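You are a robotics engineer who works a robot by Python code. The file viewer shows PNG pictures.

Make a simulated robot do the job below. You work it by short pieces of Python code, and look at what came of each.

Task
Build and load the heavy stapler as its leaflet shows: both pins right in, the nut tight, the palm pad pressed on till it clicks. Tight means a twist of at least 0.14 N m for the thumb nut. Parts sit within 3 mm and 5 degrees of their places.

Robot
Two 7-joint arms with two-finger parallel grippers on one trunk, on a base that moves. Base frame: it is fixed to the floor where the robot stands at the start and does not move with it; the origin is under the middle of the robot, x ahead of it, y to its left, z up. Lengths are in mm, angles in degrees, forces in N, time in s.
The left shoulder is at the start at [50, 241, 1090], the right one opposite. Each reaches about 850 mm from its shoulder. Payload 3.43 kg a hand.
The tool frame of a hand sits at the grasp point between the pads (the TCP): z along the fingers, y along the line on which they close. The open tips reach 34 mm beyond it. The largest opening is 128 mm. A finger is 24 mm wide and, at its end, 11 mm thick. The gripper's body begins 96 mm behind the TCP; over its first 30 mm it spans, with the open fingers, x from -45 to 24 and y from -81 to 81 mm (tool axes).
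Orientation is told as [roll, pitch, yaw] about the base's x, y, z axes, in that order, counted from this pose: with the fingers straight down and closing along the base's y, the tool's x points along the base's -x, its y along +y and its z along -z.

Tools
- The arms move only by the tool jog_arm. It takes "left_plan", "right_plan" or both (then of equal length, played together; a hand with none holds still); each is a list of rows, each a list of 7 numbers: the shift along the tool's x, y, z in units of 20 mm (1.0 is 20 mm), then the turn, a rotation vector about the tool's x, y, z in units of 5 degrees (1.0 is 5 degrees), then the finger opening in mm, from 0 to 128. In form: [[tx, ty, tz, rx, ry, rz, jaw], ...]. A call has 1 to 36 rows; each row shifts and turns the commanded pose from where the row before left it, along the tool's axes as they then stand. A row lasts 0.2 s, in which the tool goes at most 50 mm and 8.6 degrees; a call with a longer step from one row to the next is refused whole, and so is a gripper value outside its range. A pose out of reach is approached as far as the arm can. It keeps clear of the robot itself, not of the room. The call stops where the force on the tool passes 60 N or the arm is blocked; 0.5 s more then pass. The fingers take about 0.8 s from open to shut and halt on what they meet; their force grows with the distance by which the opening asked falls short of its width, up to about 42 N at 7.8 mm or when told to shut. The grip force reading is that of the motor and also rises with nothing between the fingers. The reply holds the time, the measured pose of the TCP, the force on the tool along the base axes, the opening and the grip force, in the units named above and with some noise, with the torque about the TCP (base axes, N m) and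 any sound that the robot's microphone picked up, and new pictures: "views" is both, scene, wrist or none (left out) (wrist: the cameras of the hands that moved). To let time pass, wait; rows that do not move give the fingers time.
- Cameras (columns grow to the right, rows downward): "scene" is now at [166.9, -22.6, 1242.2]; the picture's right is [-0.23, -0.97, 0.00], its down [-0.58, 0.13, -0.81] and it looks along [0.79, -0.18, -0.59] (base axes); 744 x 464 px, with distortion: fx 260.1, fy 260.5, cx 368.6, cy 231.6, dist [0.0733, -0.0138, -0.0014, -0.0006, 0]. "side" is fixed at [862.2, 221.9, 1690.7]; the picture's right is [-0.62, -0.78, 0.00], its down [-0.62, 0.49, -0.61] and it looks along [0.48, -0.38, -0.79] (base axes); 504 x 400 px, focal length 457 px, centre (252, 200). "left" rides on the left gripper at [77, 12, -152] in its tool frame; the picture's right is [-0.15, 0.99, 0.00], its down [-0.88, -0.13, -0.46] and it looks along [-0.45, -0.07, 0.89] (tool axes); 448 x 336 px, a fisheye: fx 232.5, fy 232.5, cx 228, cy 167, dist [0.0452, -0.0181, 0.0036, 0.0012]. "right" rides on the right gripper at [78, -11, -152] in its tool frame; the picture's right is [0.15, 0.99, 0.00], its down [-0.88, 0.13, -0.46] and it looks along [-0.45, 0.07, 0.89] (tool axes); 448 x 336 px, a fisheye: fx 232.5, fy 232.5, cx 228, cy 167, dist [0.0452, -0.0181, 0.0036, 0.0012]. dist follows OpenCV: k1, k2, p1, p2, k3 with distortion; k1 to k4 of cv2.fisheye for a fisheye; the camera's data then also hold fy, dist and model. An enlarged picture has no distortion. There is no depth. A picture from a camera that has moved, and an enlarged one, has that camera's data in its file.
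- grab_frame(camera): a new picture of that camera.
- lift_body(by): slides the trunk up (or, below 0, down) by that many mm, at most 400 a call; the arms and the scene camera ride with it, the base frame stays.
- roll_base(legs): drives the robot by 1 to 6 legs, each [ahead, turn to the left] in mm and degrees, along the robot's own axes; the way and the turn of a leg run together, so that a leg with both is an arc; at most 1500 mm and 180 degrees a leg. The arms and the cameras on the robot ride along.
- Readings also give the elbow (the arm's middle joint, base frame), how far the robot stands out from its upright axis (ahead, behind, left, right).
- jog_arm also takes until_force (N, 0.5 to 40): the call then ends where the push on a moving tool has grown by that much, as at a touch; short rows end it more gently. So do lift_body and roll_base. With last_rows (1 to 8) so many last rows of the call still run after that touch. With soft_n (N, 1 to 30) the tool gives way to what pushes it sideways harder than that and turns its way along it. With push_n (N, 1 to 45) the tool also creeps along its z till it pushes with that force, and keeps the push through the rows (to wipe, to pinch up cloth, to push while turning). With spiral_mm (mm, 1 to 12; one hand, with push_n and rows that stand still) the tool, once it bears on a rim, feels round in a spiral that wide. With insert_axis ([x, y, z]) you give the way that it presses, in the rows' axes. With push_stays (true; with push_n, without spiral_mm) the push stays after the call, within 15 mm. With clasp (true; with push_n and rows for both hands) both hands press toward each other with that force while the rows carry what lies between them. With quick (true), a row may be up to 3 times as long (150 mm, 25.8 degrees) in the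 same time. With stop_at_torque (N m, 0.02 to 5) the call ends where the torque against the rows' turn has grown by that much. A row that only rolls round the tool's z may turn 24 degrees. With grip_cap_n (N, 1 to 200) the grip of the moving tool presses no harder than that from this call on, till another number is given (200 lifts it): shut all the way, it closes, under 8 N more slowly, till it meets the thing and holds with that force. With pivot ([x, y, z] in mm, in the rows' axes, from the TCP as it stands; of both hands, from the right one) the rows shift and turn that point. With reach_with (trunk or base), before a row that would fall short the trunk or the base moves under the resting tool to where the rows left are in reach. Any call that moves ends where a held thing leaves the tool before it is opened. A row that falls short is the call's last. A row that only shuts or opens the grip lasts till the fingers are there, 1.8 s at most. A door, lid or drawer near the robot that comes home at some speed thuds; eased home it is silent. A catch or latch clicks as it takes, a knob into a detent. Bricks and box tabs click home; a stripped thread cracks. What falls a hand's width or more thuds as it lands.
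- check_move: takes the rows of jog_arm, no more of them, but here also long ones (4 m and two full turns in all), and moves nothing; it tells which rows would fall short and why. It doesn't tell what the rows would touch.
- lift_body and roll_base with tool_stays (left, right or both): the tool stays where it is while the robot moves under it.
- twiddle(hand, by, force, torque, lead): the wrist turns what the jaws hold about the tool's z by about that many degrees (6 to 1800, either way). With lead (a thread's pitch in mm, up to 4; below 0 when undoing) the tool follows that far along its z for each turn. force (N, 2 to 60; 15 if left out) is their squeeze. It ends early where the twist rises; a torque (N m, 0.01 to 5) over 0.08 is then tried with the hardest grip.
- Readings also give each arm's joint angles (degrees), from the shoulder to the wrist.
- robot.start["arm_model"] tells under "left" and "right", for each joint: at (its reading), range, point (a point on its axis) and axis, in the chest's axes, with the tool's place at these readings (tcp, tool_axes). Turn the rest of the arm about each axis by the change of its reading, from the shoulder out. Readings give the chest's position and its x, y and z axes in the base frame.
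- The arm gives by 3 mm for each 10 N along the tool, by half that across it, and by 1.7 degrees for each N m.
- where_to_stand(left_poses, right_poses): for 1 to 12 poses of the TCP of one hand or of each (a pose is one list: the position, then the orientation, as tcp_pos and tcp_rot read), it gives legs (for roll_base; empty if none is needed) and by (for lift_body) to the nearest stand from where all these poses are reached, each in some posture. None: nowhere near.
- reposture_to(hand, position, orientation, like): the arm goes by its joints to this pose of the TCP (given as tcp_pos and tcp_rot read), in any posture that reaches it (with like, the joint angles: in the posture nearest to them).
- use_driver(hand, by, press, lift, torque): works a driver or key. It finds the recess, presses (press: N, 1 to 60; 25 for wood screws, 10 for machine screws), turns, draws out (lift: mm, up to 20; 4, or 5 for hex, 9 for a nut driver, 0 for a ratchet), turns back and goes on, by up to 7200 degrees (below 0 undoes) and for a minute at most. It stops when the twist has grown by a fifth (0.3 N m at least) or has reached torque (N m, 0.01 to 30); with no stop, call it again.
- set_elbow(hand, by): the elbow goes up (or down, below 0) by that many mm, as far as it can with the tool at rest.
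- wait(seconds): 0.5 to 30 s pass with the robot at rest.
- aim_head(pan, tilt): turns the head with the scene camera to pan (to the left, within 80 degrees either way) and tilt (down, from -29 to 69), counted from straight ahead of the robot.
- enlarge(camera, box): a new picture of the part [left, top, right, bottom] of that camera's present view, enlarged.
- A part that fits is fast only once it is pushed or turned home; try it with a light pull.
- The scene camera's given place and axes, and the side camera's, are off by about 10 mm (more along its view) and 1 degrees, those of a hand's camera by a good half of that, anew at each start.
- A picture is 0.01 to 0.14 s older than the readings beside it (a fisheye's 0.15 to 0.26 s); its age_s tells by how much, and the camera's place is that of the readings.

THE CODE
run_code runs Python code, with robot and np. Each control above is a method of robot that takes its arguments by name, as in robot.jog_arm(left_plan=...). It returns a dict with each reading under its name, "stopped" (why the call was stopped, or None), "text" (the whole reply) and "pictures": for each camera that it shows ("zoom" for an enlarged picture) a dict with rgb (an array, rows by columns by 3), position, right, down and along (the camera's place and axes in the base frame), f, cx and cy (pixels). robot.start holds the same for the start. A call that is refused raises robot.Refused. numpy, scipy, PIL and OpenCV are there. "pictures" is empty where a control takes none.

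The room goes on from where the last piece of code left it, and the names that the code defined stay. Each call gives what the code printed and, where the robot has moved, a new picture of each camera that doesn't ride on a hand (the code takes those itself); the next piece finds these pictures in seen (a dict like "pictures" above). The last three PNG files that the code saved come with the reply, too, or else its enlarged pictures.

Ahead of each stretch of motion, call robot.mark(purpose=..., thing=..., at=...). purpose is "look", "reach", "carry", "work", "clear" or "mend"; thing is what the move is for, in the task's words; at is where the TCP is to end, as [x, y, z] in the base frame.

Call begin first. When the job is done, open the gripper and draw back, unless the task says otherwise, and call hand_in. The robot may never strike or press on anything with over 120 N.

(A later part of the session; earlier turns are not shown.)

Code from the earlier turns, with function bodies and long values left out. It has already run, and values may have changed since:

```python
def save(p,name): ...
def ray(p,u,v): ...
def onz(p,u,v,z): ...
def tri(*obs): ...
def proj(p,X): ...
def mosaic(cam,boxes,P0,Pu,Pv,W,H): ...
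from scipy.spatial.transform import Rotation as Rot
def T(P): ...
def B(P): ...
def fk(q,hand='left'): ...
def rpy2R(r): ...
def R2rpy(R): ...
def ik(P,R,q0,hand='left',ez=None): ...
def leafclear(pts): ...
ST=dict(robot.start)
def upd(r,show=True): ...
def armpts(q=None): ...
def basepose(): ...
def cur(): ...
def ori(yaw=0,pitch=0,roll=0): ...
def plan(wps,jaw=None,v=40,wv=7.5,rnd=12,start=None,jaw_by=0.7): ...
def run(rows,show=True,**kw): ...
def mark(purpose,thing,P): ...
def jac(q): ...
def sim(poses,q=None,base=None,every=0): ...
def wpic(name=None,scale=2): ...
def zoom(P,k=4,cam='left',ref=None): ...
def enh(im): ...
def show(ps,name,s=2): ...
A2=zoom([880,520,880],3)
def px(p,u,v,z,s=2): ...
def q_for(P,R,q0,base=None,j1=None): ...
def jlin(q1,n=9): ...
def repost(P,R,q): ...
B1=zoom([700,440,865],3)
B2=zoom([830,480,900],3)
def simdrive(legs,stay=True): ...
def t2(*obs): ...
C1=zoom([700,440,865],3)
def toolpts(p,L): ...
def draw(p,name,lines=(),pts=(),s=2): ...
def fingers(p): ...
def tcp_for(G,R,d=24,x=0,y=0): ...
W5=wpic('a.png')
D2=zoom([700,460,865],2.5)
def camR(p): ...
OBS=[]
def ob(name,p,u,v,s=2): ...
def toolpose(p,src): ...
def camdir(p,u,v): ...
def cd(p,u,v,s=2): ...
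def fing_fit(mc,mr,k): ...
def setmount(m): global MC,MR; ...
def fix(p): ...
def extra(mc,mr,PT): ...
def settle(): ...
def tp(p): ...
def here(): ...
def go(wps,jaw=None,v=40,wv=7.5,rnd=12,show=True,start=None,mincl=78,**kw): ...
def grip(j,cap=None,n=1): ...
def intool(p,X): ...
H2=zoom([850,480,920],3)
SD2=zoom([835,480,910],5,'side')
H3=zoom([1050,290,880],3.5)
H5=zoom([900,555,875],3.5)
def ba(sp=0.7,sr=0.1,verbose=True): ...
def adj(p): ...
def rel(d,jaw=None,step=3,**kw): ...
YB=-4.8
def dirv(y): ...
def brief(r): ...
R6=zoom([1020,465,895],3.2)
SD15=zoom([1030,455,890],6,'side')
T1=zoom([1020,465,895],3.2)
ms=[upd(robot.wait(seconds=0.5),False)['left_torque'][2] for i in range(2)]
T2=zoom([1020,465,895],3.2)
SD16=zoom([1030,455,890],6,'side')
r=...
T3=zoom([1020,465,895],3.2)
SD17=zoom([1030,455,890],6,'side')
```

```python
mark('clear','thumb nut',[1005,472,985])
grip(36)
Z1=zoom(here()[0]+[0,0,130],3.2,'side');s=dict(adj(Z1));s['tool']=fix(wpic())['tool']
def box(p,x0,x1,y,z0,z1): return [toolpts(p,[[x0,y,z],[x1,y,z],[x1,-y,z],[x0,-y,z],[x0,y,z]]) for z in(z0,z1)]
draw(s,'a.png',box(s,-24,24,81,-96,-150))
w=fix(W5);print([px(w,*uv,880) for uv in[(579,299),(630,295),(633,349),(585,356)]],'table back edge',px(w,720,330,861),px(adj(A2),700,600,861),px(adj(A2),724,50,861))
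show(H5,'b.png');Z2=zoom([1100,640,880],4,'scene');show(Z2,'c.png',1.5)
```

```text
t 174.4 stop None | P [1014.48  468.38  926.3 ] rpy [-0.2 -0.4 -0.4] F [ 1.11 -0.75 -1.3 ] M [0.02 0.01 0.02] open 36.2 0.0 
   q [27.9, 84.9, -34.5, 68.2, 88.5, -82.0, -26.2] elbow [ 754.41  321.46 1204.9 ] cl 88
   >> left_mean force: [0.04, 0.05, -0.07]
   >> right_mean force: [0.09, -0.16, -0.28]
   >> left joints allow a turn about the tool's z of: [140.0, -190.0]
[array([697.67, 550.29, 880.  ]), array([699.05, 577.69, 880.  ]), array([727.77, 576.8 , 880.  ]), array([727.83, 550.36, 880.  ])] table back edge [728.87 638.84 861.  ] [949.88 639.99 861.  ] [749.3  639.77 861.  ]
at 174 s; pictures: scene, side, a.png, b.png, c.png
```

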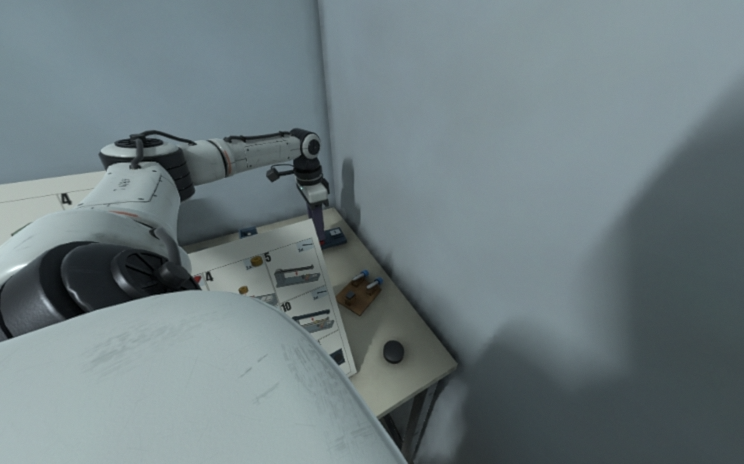

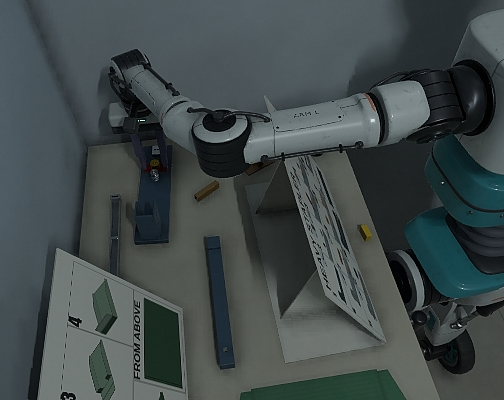

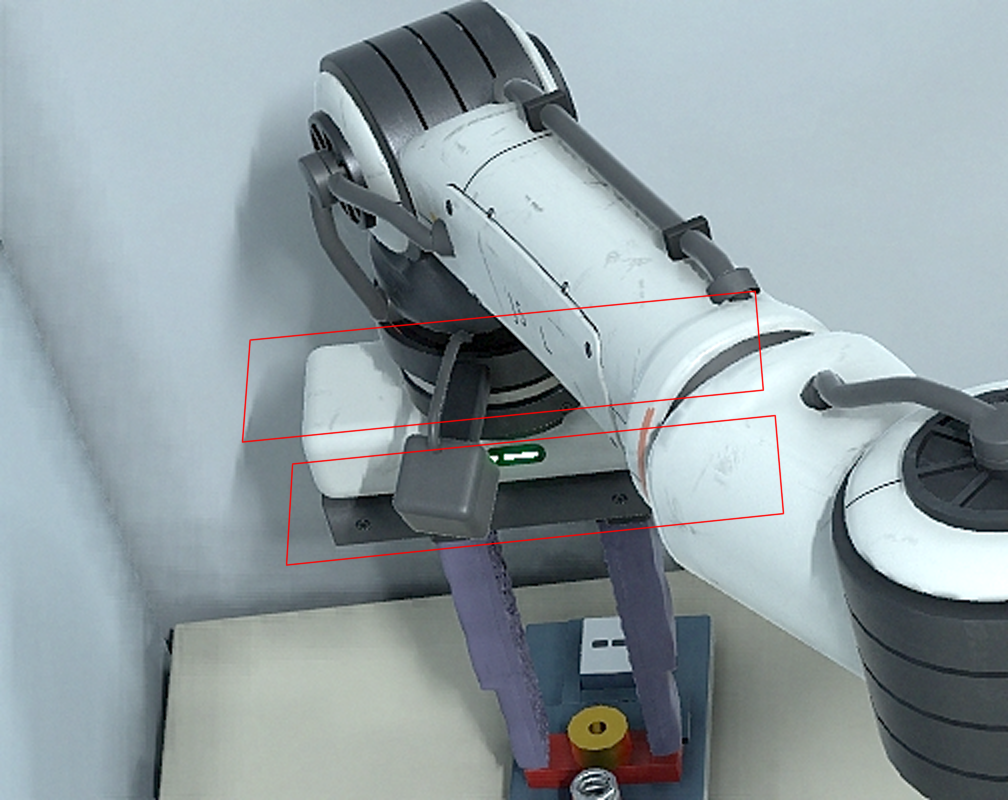

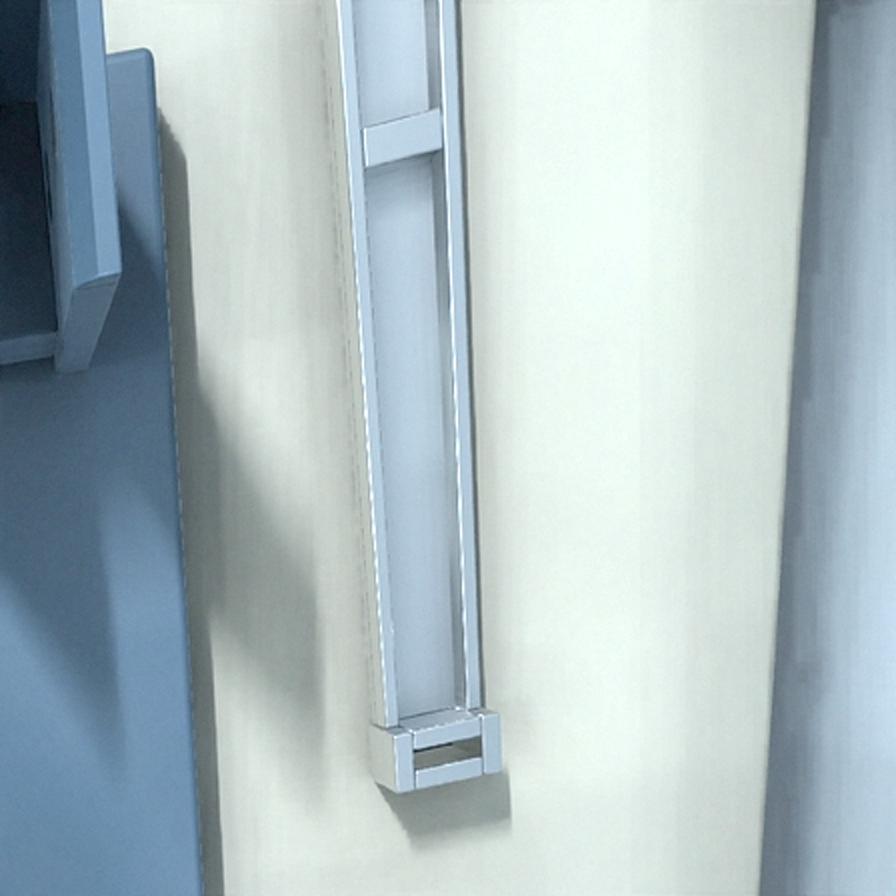

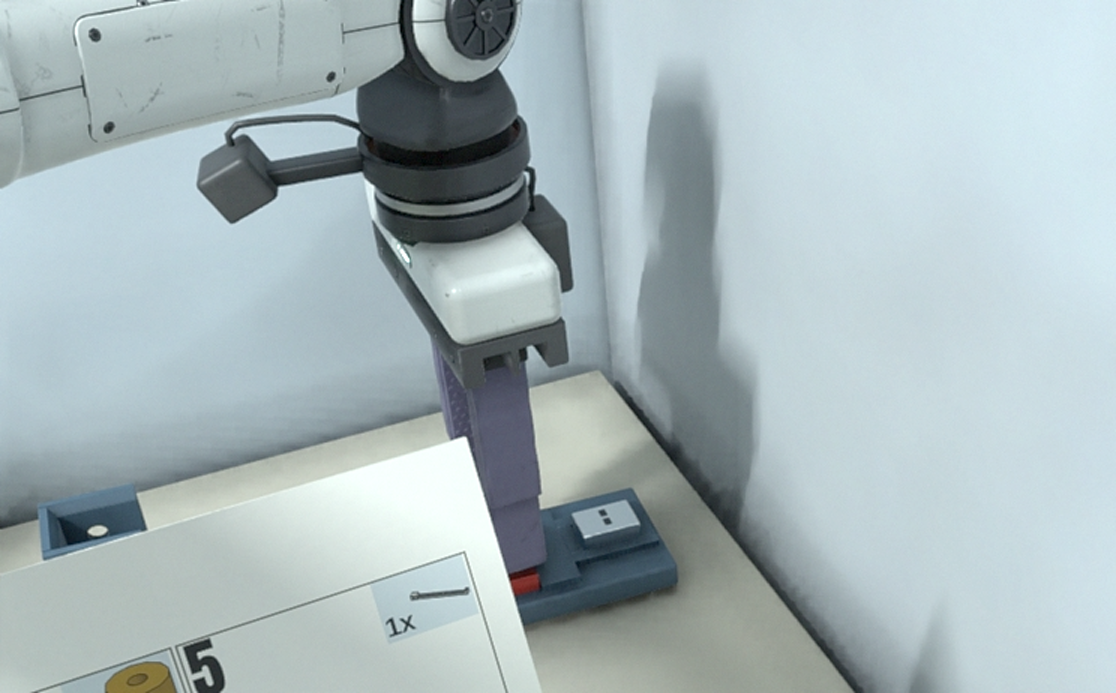

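```python
mark('reach','magazine',[815,563.5,897])
r=go([([1012,470,975],ori(0)),([920,555,985],ori(0)),([820,563.5,965],ori(-0.2)),([815,563.5,930],ori(-0.2))],v=35,rnd=14)
settle();U1=zoom([730,563,875],3.5);U2=zoom([830,563,870],3);U3=zoom([835,490,930],2.5);print(tp(U1)[0])
show(U1,'a.png');show(U2,'b.png');show(U3,'c.png')
```

```text
t 177.0 stop None | P [815.64 561.31 931.6 ] rpy [0.  0.  0.3] F [ 0.11 -0.4  -0.2 ] M [0.01 0.02 0.  ] open 36.2 0.2 
   q [30.5, 104.8, -73.7, 56.9, 127.0, -64.5, -60.7] elbow [ 691.78  313.15 1285.3 ] cl 140
   >> left joints allow a turn about the tool's z of: [110.0, -240.0]
[814.79 560.69 929.62]
at 178 s; pictures: scene, side, a.png, b.png, c.png
```

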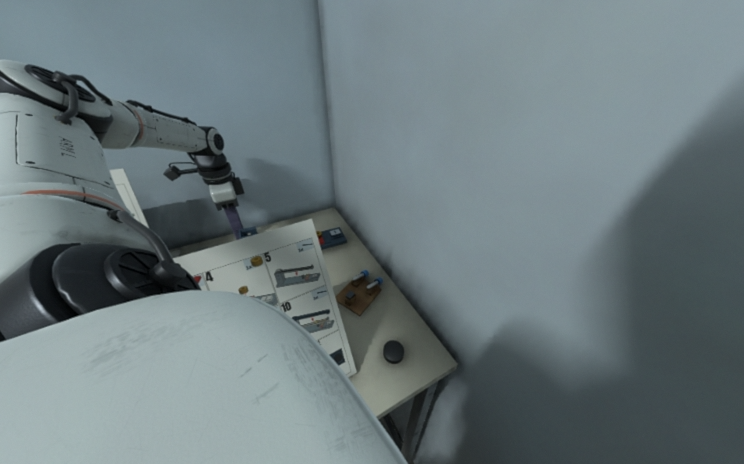

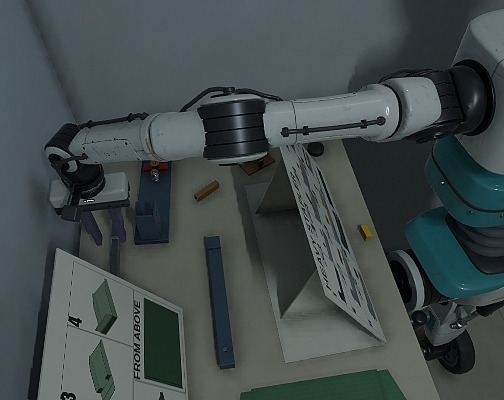

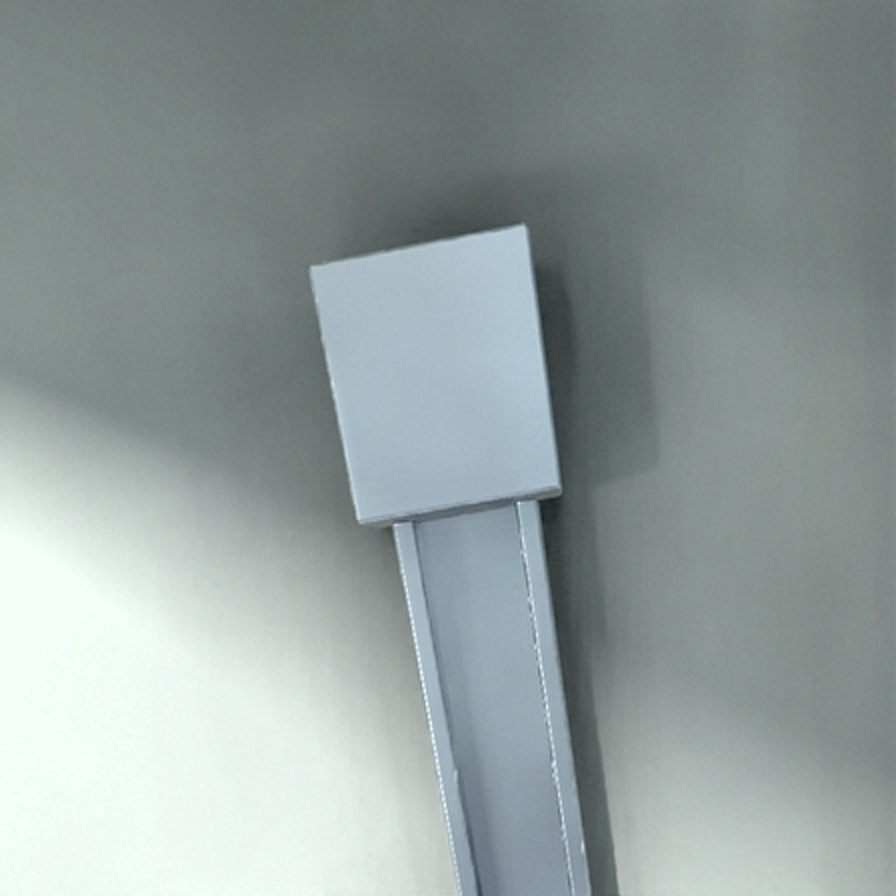

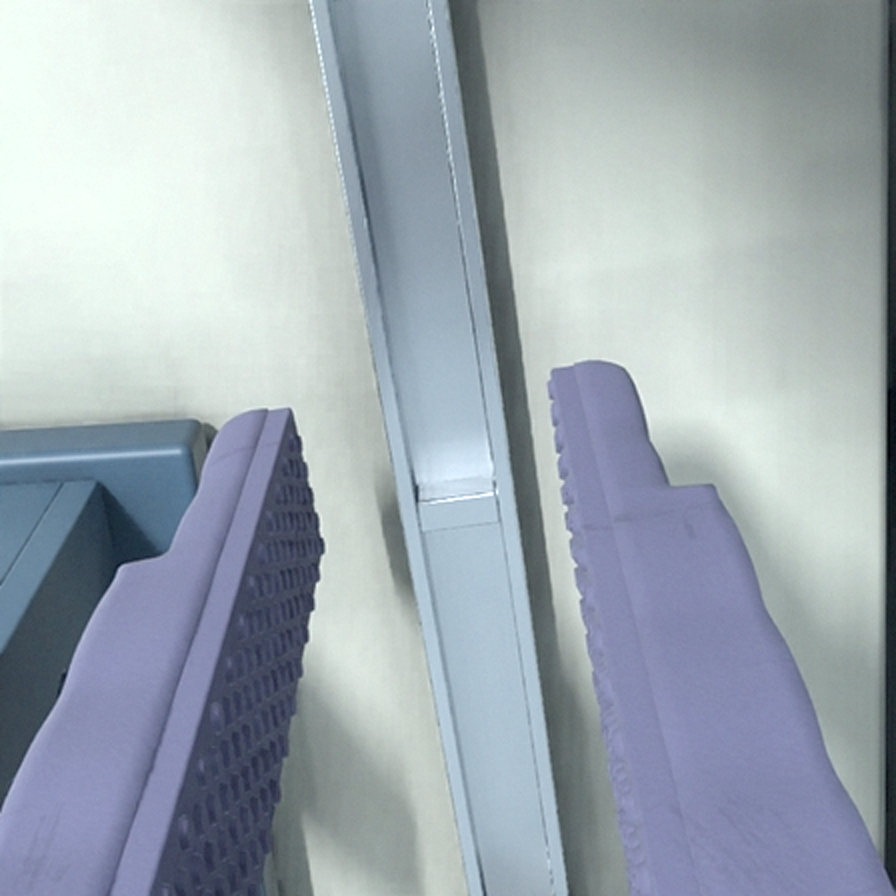

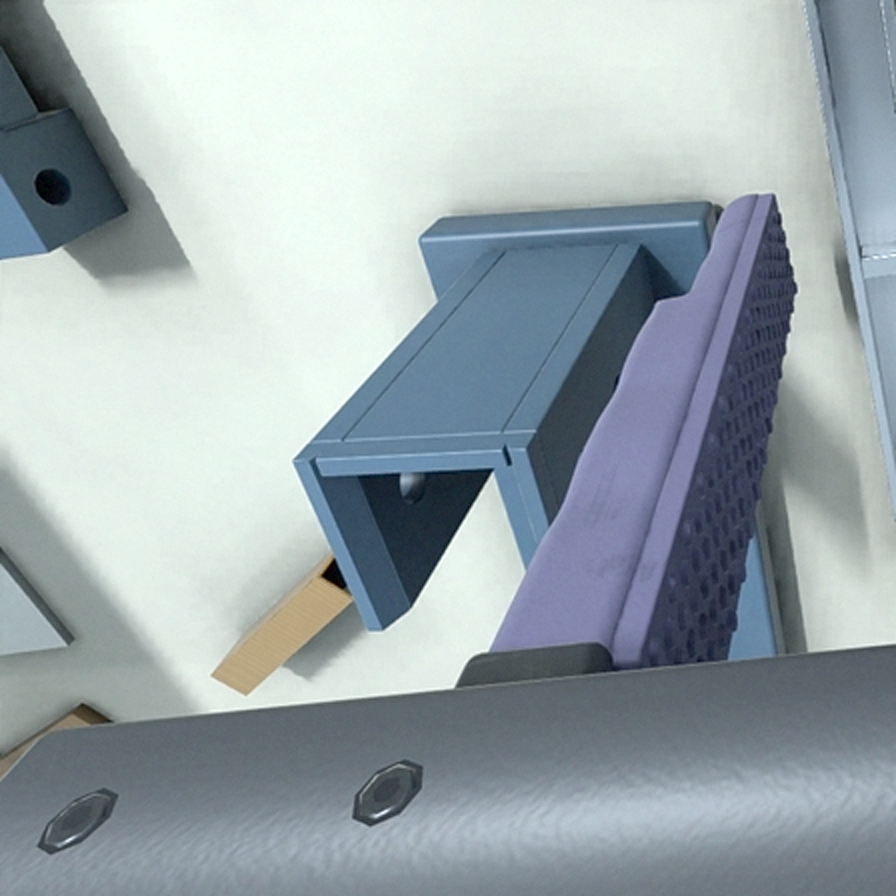

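```python
for n,L in {'mrm':[(U1,310,267),(C1,883,421),(B1,878,423)],'mfm':[(U1,358,522),(C1,887,543),(A2,476,35),(B2,678,37)],'mfp':[(U1,561,486),(A2,562,16),(B2,785,22)],'mh':[(B1,867,482),(C1,872,480),(D2,875,475)],
 'tnm':[(U3,293,461)],'tnp':[(U3,528,448)],'tfm':[(U3,367,632)],'magb':[(U2,420,504),(H5,363,131),(SD2,198,550)],'slot':[(H5,447,754)]}.items():
    for o in L: ob(n,*o)
PT=ba(verbose=False)
for k in ['mrm','mfm','mfp','mh','magb','slot','tnm','tnp','tfm','tfp','hl','hu']: print(k,PT[k])
a=adj(U1);zb=PT['mfm'][2];c=[px(a,*uv,zb) for uv in[(310,267),(526,224),(561,486),(358,522)]];print(c,np.mean(c,0));MB=np.mean(c,0)
zc=PT['magb'][2];print('channel',px(a,393,525,zc),px(a,538,502,zc),px(adj(U2),469,890,zc),px(adj(U2),568,890,zc),tp(a)[0])
h=adj(H2);print('seat',[[px(h,*uv,z).round(1).tolist() for uv in[(376,101),(536,73),(553,288),(405,313)]] for z in(901,904)])
```

```text
cost 128.0 n 182 mount [0.42 3.27 3.55 0.93 0.29 0.88] sd [0.46 0.35 1.47 0.09 0.08 0.07]
bad [('tnm', 6, 2.9), ('tnm', 0, 2.6), ('ledm', 14, 2.8), ('mrm', 17, 3.8), ('mrm', 2, 3.5), ('mrm', 1, 3.2)]
mrm [698.1  550.94 876.06]
mfm [727.28 550.92 881.79]
mfp [727.54 577.67 882.05]
mh [713.33 551.28 868.98]
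magb [834.54 556.74 872.15]
slot [942.07 562.44 882.15]
tnm [815.78 465.22 958.35]
tnp [819.09 505.12 958.37]
tfm [854.99 462.17 959.34]
tfp [858.84 501.59 959.56]
hl [835.15 463.57 915.15]
hu [834.87 463.35 941.56]
[array([699.68, 551.33, 881.79]), array([699.8 , 577.83, 881.79]), array([727.37, 577.75, 881.79]), array([727.16, 551.03, 881.79])] [713.5  564.48 881.79]
channel [727.81 554.39 872.15] [728.28 574.4  872.15] [921.82 552.77 872.15] [924.74 572.64 872.15] [814.61 562.28 930.47]
seat [[[822.0, 471.0, 901.0], [824.6, 498.8, 901.0], [855.1, 495.6, 901.0], [852.7, 468.1, 901.0]], [[822.8, 471.1, 904.0], [825.3, 498.6, 904.0], [855.5, 495.4, 904.0], [853.2, 468.2, 904.0]]]
at 178 s; pictures: none, as the robot has not moved
```

```python
OBS[:]=[o for o in OBS if o[0]!='mrm'];PT=ba(verbose=False)
ym=-0.5;Pg=MB+100*dirv(ym);Pg[2]=897
r=go([(Pg,ori(ym))],jaw=33,v=18,start=tp(adj(U1)))
r=grip(0,35);settle()
V1=zoom([730,563,875],3.5);print(tp(V1)[0])
assert 17<ST['left_opening']<21.5
HC=np.array([836.8,483.4,915]);Pt=HC+102.5*dirv(YB);Pt[2]=959+37+9
mark('carry','magazine',[Pt[0],Pt[1],941])
r=go([([Pg[0]+8,Pg[1],970],ori(ym)),([Pg[0]+70,Pg[1]-8,1018],ori(-2)),(Pt+[0,4,14],ori(YB)),(Pt,ori(YB))],v=30,rnd=10)
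settle();V2=zoom([840,483,970],2.2);SD18=zoom([835,480,950],6,'side');print(tp(V2)[0]);show(V1,'a.png');show(V2,'b.png');show(SD18,'c.png')
```

```text
cost 98.6 n 179 mount [0.49 3.13 3.65 0.89 0.27 0.85] sd [0.46 0.35 1.47 0.09 0.08 0.07]
bad [('tnm', 6, 3.0), ('ledm', 14, 2.8)]
t 178.8 stop None | P [813.63 563.85 896.5 ] rpy [-0.1  0.1 -0.8] F [-0.3  -0.28  0.1 ] M [-0.01 -0.    0.01] open 33.2 0.1 
   q [30.8, 100.7, -77.2, 53.4, 128.8, -61.8, -63.6] elbow [ 702.68  316.44 1263.7 ] cl 128
   >> left joints allow a turn about the tool's z of: [110.0, -240.0]
t 179.7 stop None | P [813.63 563.85 896.7 ] rpy [-0.1  0.  -0.7] F [-0.61 -0.34  0.  ] M [ 0.05 -0.03  0.  ] open 19.5 32.8 
   q [30.7, 100.8, -77.2, 53.6, 128.8, -61.6, -63.4] elbow [ 702.68  316.44 1263.7 ] cl 128
   >> left_mean force: [0.07, -0.28, 0.2]
   >> right_mean force: [-0.13, 0.11, 0.17]
   >> left joints allow a turn about the tool's z of: [110.0, -240.0]
[813.65 563.2  897.57]
t 182.8 stop None | P [ 939.87  476.37 1005.2 ] rpy [ 0.3 -0.2 -4.7] F [-0.81 -0.8  -2.3 ] M [-0.   -0.04 -0.05] open 19.4 33.0 
   q [25.2, 108.0, -45.4, 78.6, 110.2, -75.2, -35.9] elbow [ 701.48  310.02 1312.  ] cl 155
   >> left joints allow a turn about the tool's z of: [130.0, -230.0]
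[ 940.5   476.07 1005.94]
at 183 s; pictures: scene, side, a.png, b.png, c.png
```

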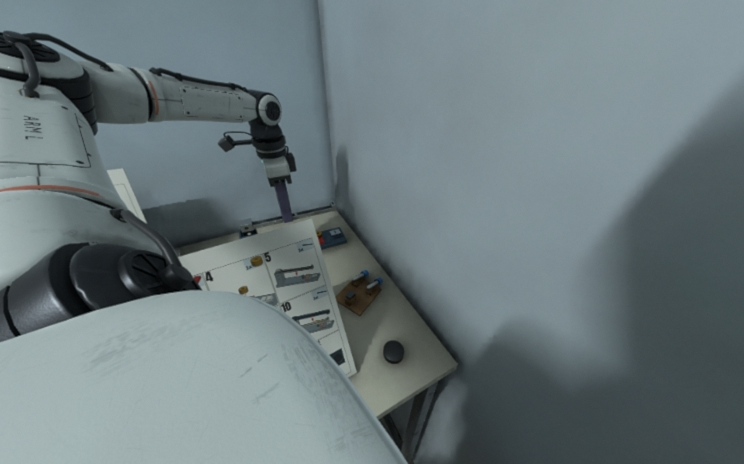

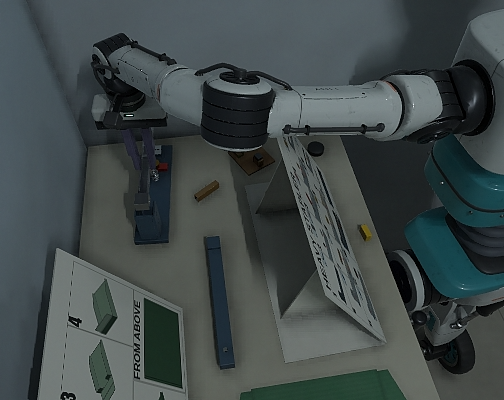

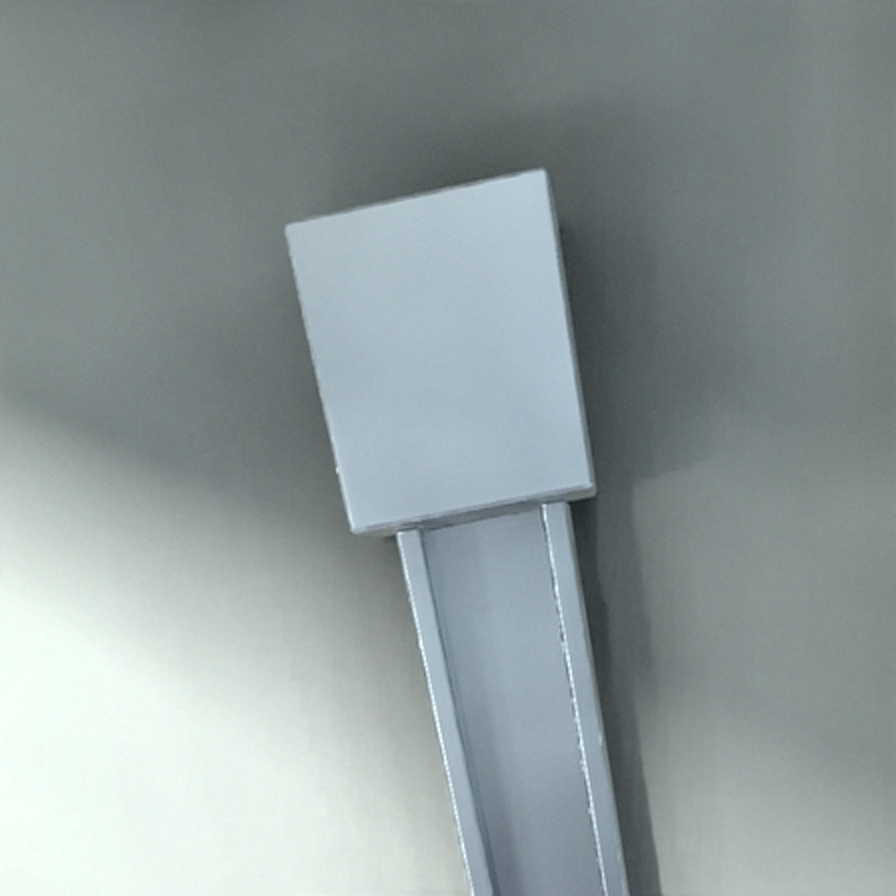

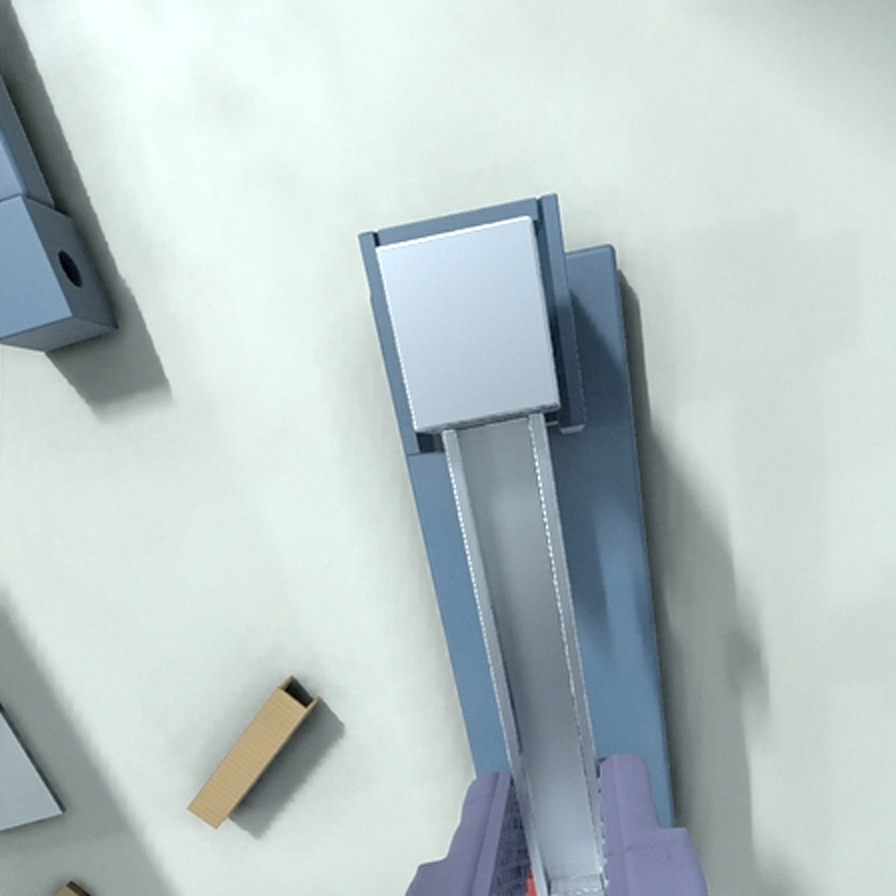

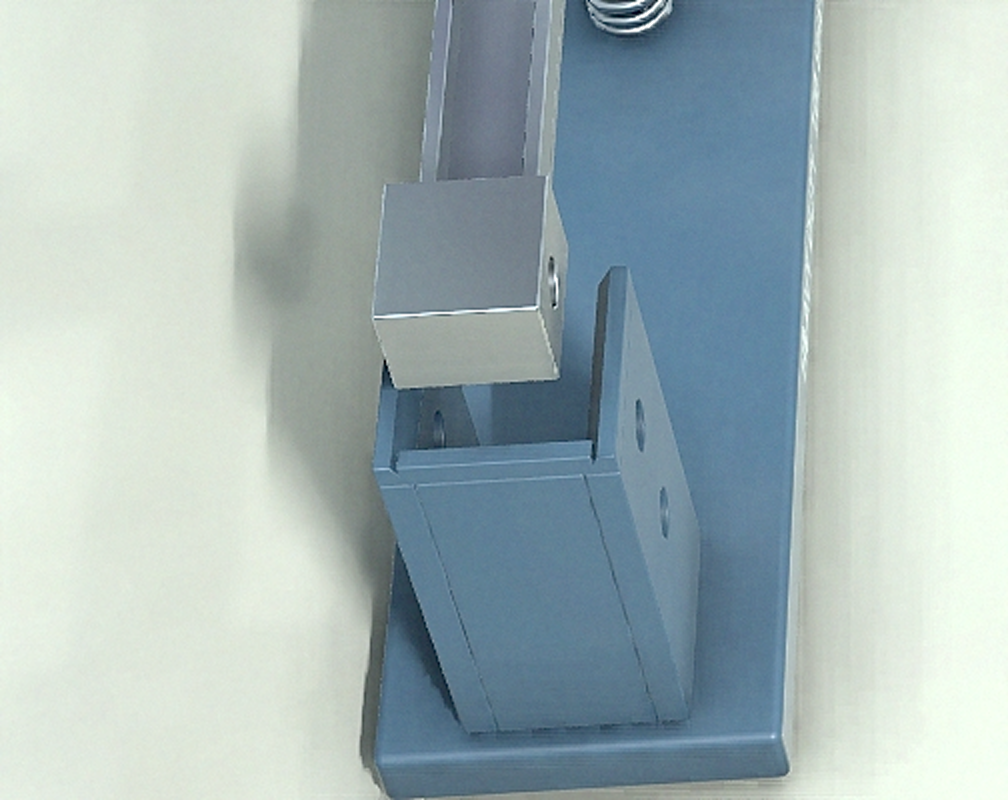

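```python
OBS[:]=[o for o in OBS if not(o[0]=='tnm' and o[1] is SD2)]
for n,L in {'v1':[(V2,376,249),(SD18,538,307)],'v2':[(V2,530,215),(SD18,373,318)],'v3':[(V2,559,405),(SD18,385,185)],'v4':[(V2,416,432),(SD18,546,176)],
 'tnm':[(V2,359,234),(SD18,616,455)],'tnp':[(V2,556,194),(SD18,373,470)],'tfm':[(V2,407,455),(SD18,625,266)],'tfp':[(V2,585,426)],'hu':[(SD18,640,425)],'hl':[(SD18,664,512)],'st1':[(V2,188,809)],'st4':[(V2,216,828),(U3,247,696),(H3,541,84)]}.items():
    for o in L: ob(n,*o)
PT=ba(verbose=False)
for k in ['v1','v2','v3','v4','tnm','tnp','tfm','tfp','hl','hu']: print(k,PT[k])
RB=Rot.from_euler('z',YB,degrees=True).as_matrix()
TC=np.mean([PT[k] for k in['tnm','tnp','tfm','tfp']],0);BC=np.mean([PT[k] for k in['v1','v2','v3','v4']],0)
f=lambda X:((np.array(X)-TC*[1,1,0])@RB).round(2)
print('block',f(BC),'tcp',f(tp(adj(V2))[0]),'hl',f(PT['hl']),'hu',f(PT['hu']),'peg',f(PT['peg']),'stud',f(PT['stud']),'anv',f(PT['anvP']),intool(adj(V2),BC))
```

```text
cost 98.6 n 199 mount [0.48 3.14 3.47 0.9  0.29 0.85] sd [0.46 0.35 1.47 0.09 0.08 0.07]
bad [('ledm', 14, 2.8)]
v1 [825.4  472.52 989.23]
v2 [827.33 498.93 989.29]
v3 [855.13 496.96 988.9 ]
v4 [852.95 470.33 988.97]
tnm [815.78 465.5  959.38]
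tnp [819.05 504.98 958.97]
tfm [855.13 462.11 959.61]
tfp [859.01 501.49 959.42]
hl [835.22 463.59 915.03]
hu [834.94 463.38 941.44]
block [  2.85   1.41 989.1 ] tcp [ 102.21    1.46 1005.82] hl [ -0.35 -20.03 915.03] hu [ -0.61 -20.27 941.44] peg [147.17  -0.5  892.03] stud [177.07  -0.57 895.33] anv [229.42  -0.69 890.37] [99.42  0.09 16.36]
at 183 s; pictures: none, as the robot has not moved
```

```python
d=RB@[-0.6,-1.45,-4]
r=run(rel(d,step=5)+rel([0,0,-16],step=3)+rel([0,0,-35],step=5)+rel([0,0,-12],step=2),until_force=4)
upd(robot.wait(seconds=0.5));V3=zoom([840,483,930],2.5);SD19=zoom([835,480,930],6,'side');print(tp(V3)[0]);show(V3,'b.png');show(SD19,'c.png');SC=zoom([1040,465,900],6,'scene');show(SC,'a.png',1.5)
```

```text
t 187.5 stop None | P [938.59 475.19 939.8 ] rpy [ 0.1  0.  -4.6] F [-0.21  0.57  1.6 ] M [-0.02  0.32  0.04] open 19.4 33.1 
   q [24.1, 103.4, -51.6, 78.1, 108.8, -67.0, -35.4] elbow [ 710.98  315.16 1286.2 ] cl 141
   >> left joints allow a turn about the tool's z of: [130.0, -230.0]
t 188.0 stop None | P [938.55 475.05 939.8 ] rpy [ 0.2 -0.1 -4.7] F [ 0.15  0.55 -0.2 ] M [0.   0.06 0.04] open 19.4 33.0 
   q [24.1, 103.5, -51.6, 78.2, 108.8, -67.0, -35.4] elbow [ 710.98  315.16 1286.2 ] cl 141
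   >> left_mean force: [0.2, -0.27, -0.38]
   >> right_mean force: [-0.27, -0.08, -0.21]
[937.87 473.7  938.72]
at 188 s; pictures: scene, side, b.png, c.png, a.png
```

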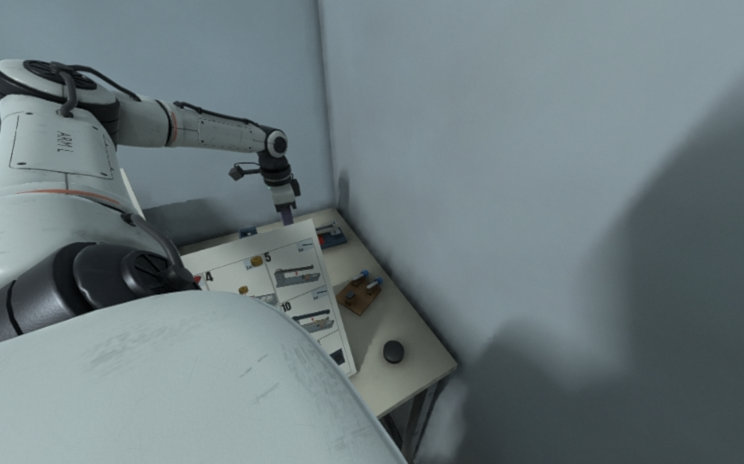

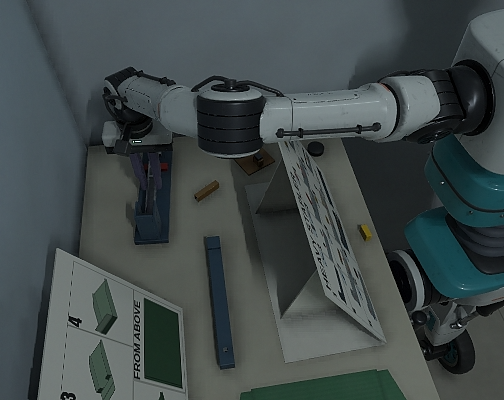

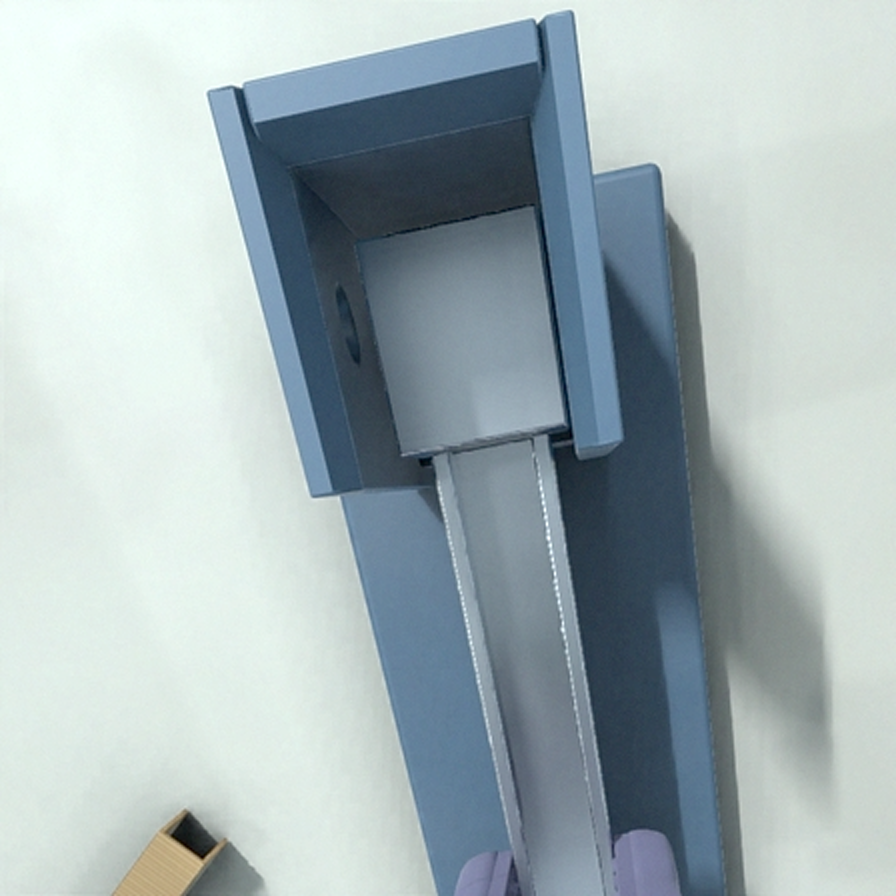

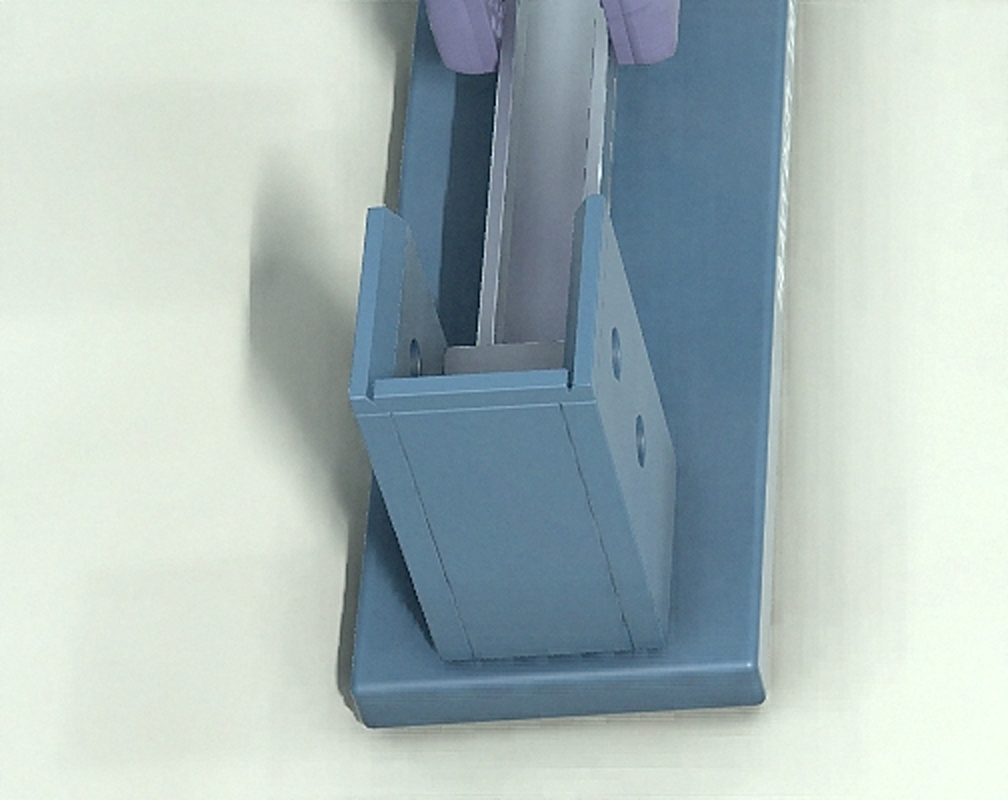

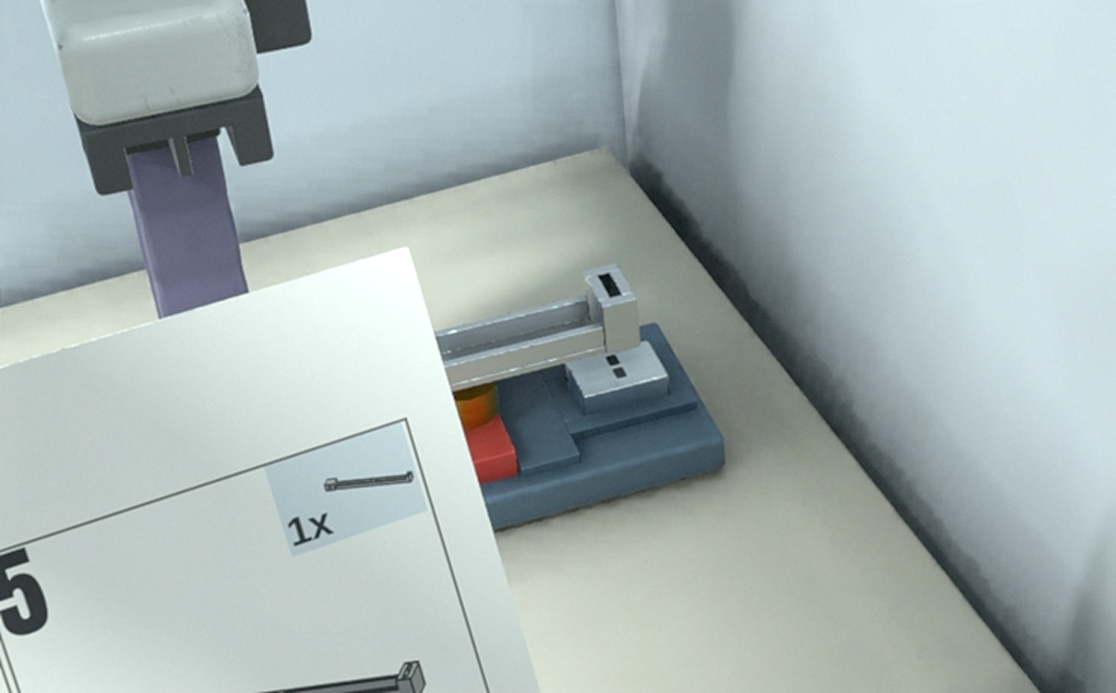

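```python
r=run(rel(RB@[-4.5,0,-0.5],step=0.6),until_force=3)
upd(robot.wait(seconds=0.5));V4=zoom([840,483,930],2.5);print(tp(V4)[0]);show(V4,'b.png');SD20=zoom([1000,468,905],6,'side');show(SD20,'c.png')
```

```text
t 189.2 stop stopped in row 3 (left hand): the force on the tool changed by as much as was asked; the commanded pose now lies on the row's line, as far along as the tool got | P [938.58 472.77 938.7 ] rpy [ 0.2  0.  -4.9] F [-0.01 -0.58  0.  ] M [-0.03 -0.01 -0.04] open 19.4 32.7 
   q [24.2, 103.6, -51.8, 78.5, 108.8, -66.8, -35.6] elbow [ 709.3   313.06 1288.2 ] cl 141
   >> left joints allow a turn about the tool's z of: [130.0, -210.0]
   >> stopped in row 3 (left hand): the force on the tool changed by as much as was asked; the commanded pose now lies on the row's line, as far along as the tool got
t 189.7 stop None | P [938.67 472.82 938.7 ] rpy [ 0.2  0.  -4.9] F [ 0.03 -0.67  0.4 ] M [-0.06 -0.02 -0.06] open 19.4 32.7 
   q [24.2, 103.6, -51.8, 78.5, 108.8, -66.8, -35.6] elbow [ 709.3   313.06 1288.2 ] cl 141
   >> left_mean force: [0.17, -0.43, 0.48]
   >> right_mean force: [-0.01, -0.11, -0.32]
[937.47 473.1  938.71]
at 190 s; pictures: scene, side, b.png, c.png
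```

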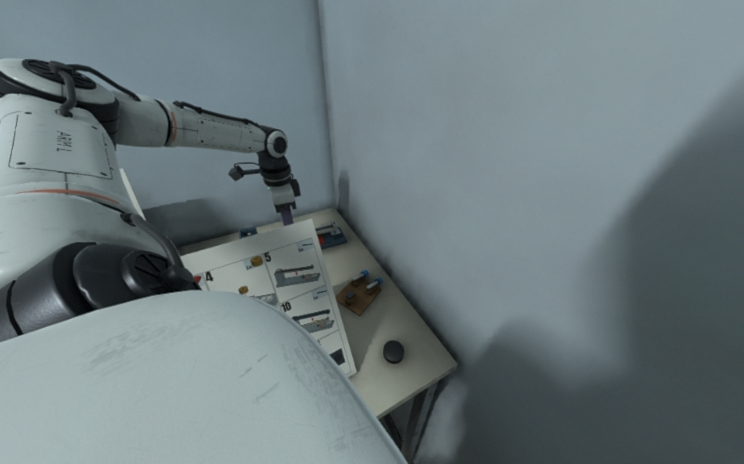

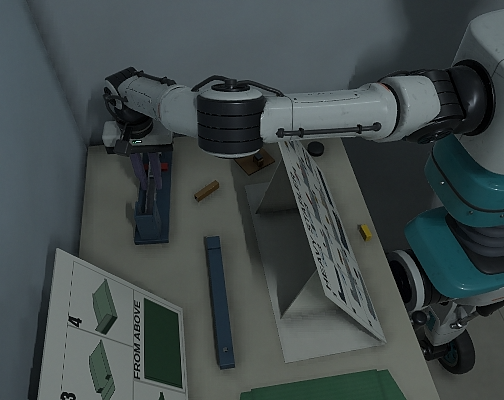

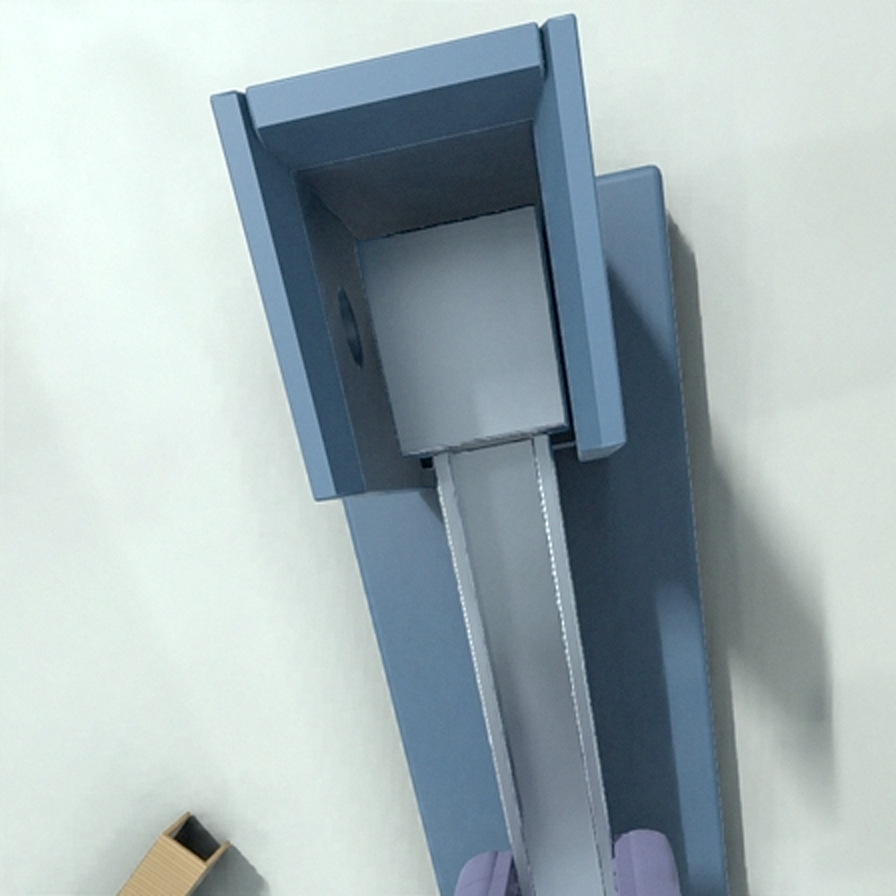

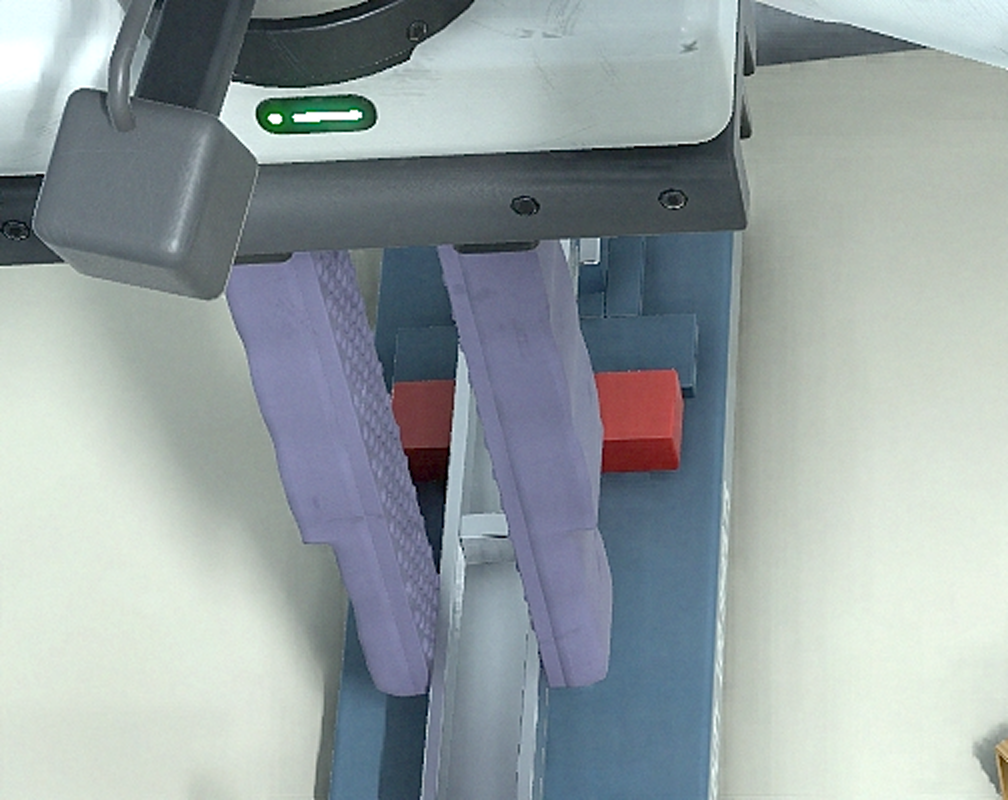

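```python
for n,L in {'tnm':[(V4,210,97)],'tnp':[(V4,576,14)],'tfm':[(V4,314,501)],'tfp':[(V4,626,442)],'st2':[(V4,207,862)],'st3':[(V4,163,832)]}.items():
    for o in L: ob(n,*o)
PT=ba(verbose=False);a=adj(V4)
TC=np.mean([PT[k] for k in['tnm','tnp','tfm','tfp']],0)
for z in (923,925,927):
    c=np.array([f(px(a,*uv,z)) for uv in[(357,243),(533,205),(566,426),(401,457)]]);print(z,c[:,:2].tolist(),c.mean(0))
print('hole inner',f(px(a,351,328,941.4)),f(PT['hl']),f(PT['hu']),f(tp(a)[0]))
SD21=zoom([1050,260,880],6,'side');SC1=zoom([1050,260,880],6,'scene');show(SD21,'a.png');show(SC1,'b.png');V5=zoom([1050,260,880],4.5);show(V5,'c.png')
```

```text
cost 109.7 n 205 mount [0.55 3.21 3.47 0.91 0.28 0.86] sd [0.45 0.35 1.47 0.09 0.08 0.07]
bad [('ledm', 14, 2.8)]
923 [[-12.49, -13.69], [-12.56, 12.38], [15.42, 12.51], [15.36, -14.11]] [  1.43  -0.73 923.  ]
925 [[-12.06, -13.35], [-12.14, 12.4], [15.5, 12.52], [15.44, -13.77]] [  1.68  -0.55 925.  ]
927 [[-11.64, -13.01], [-11.71, 12.41], [15.58, 12.54], [15.53, -13.43]] [  1.94  -0.37 927.  ]
hole inner [  0.17 -13.84 941.4 ] [ -0.43 -20.01 914.96] [ -0.68 -20.25 941.37] [100.85  -1.07 939.81]
at 190 s; pictures: a.png, b.png, c.png
```

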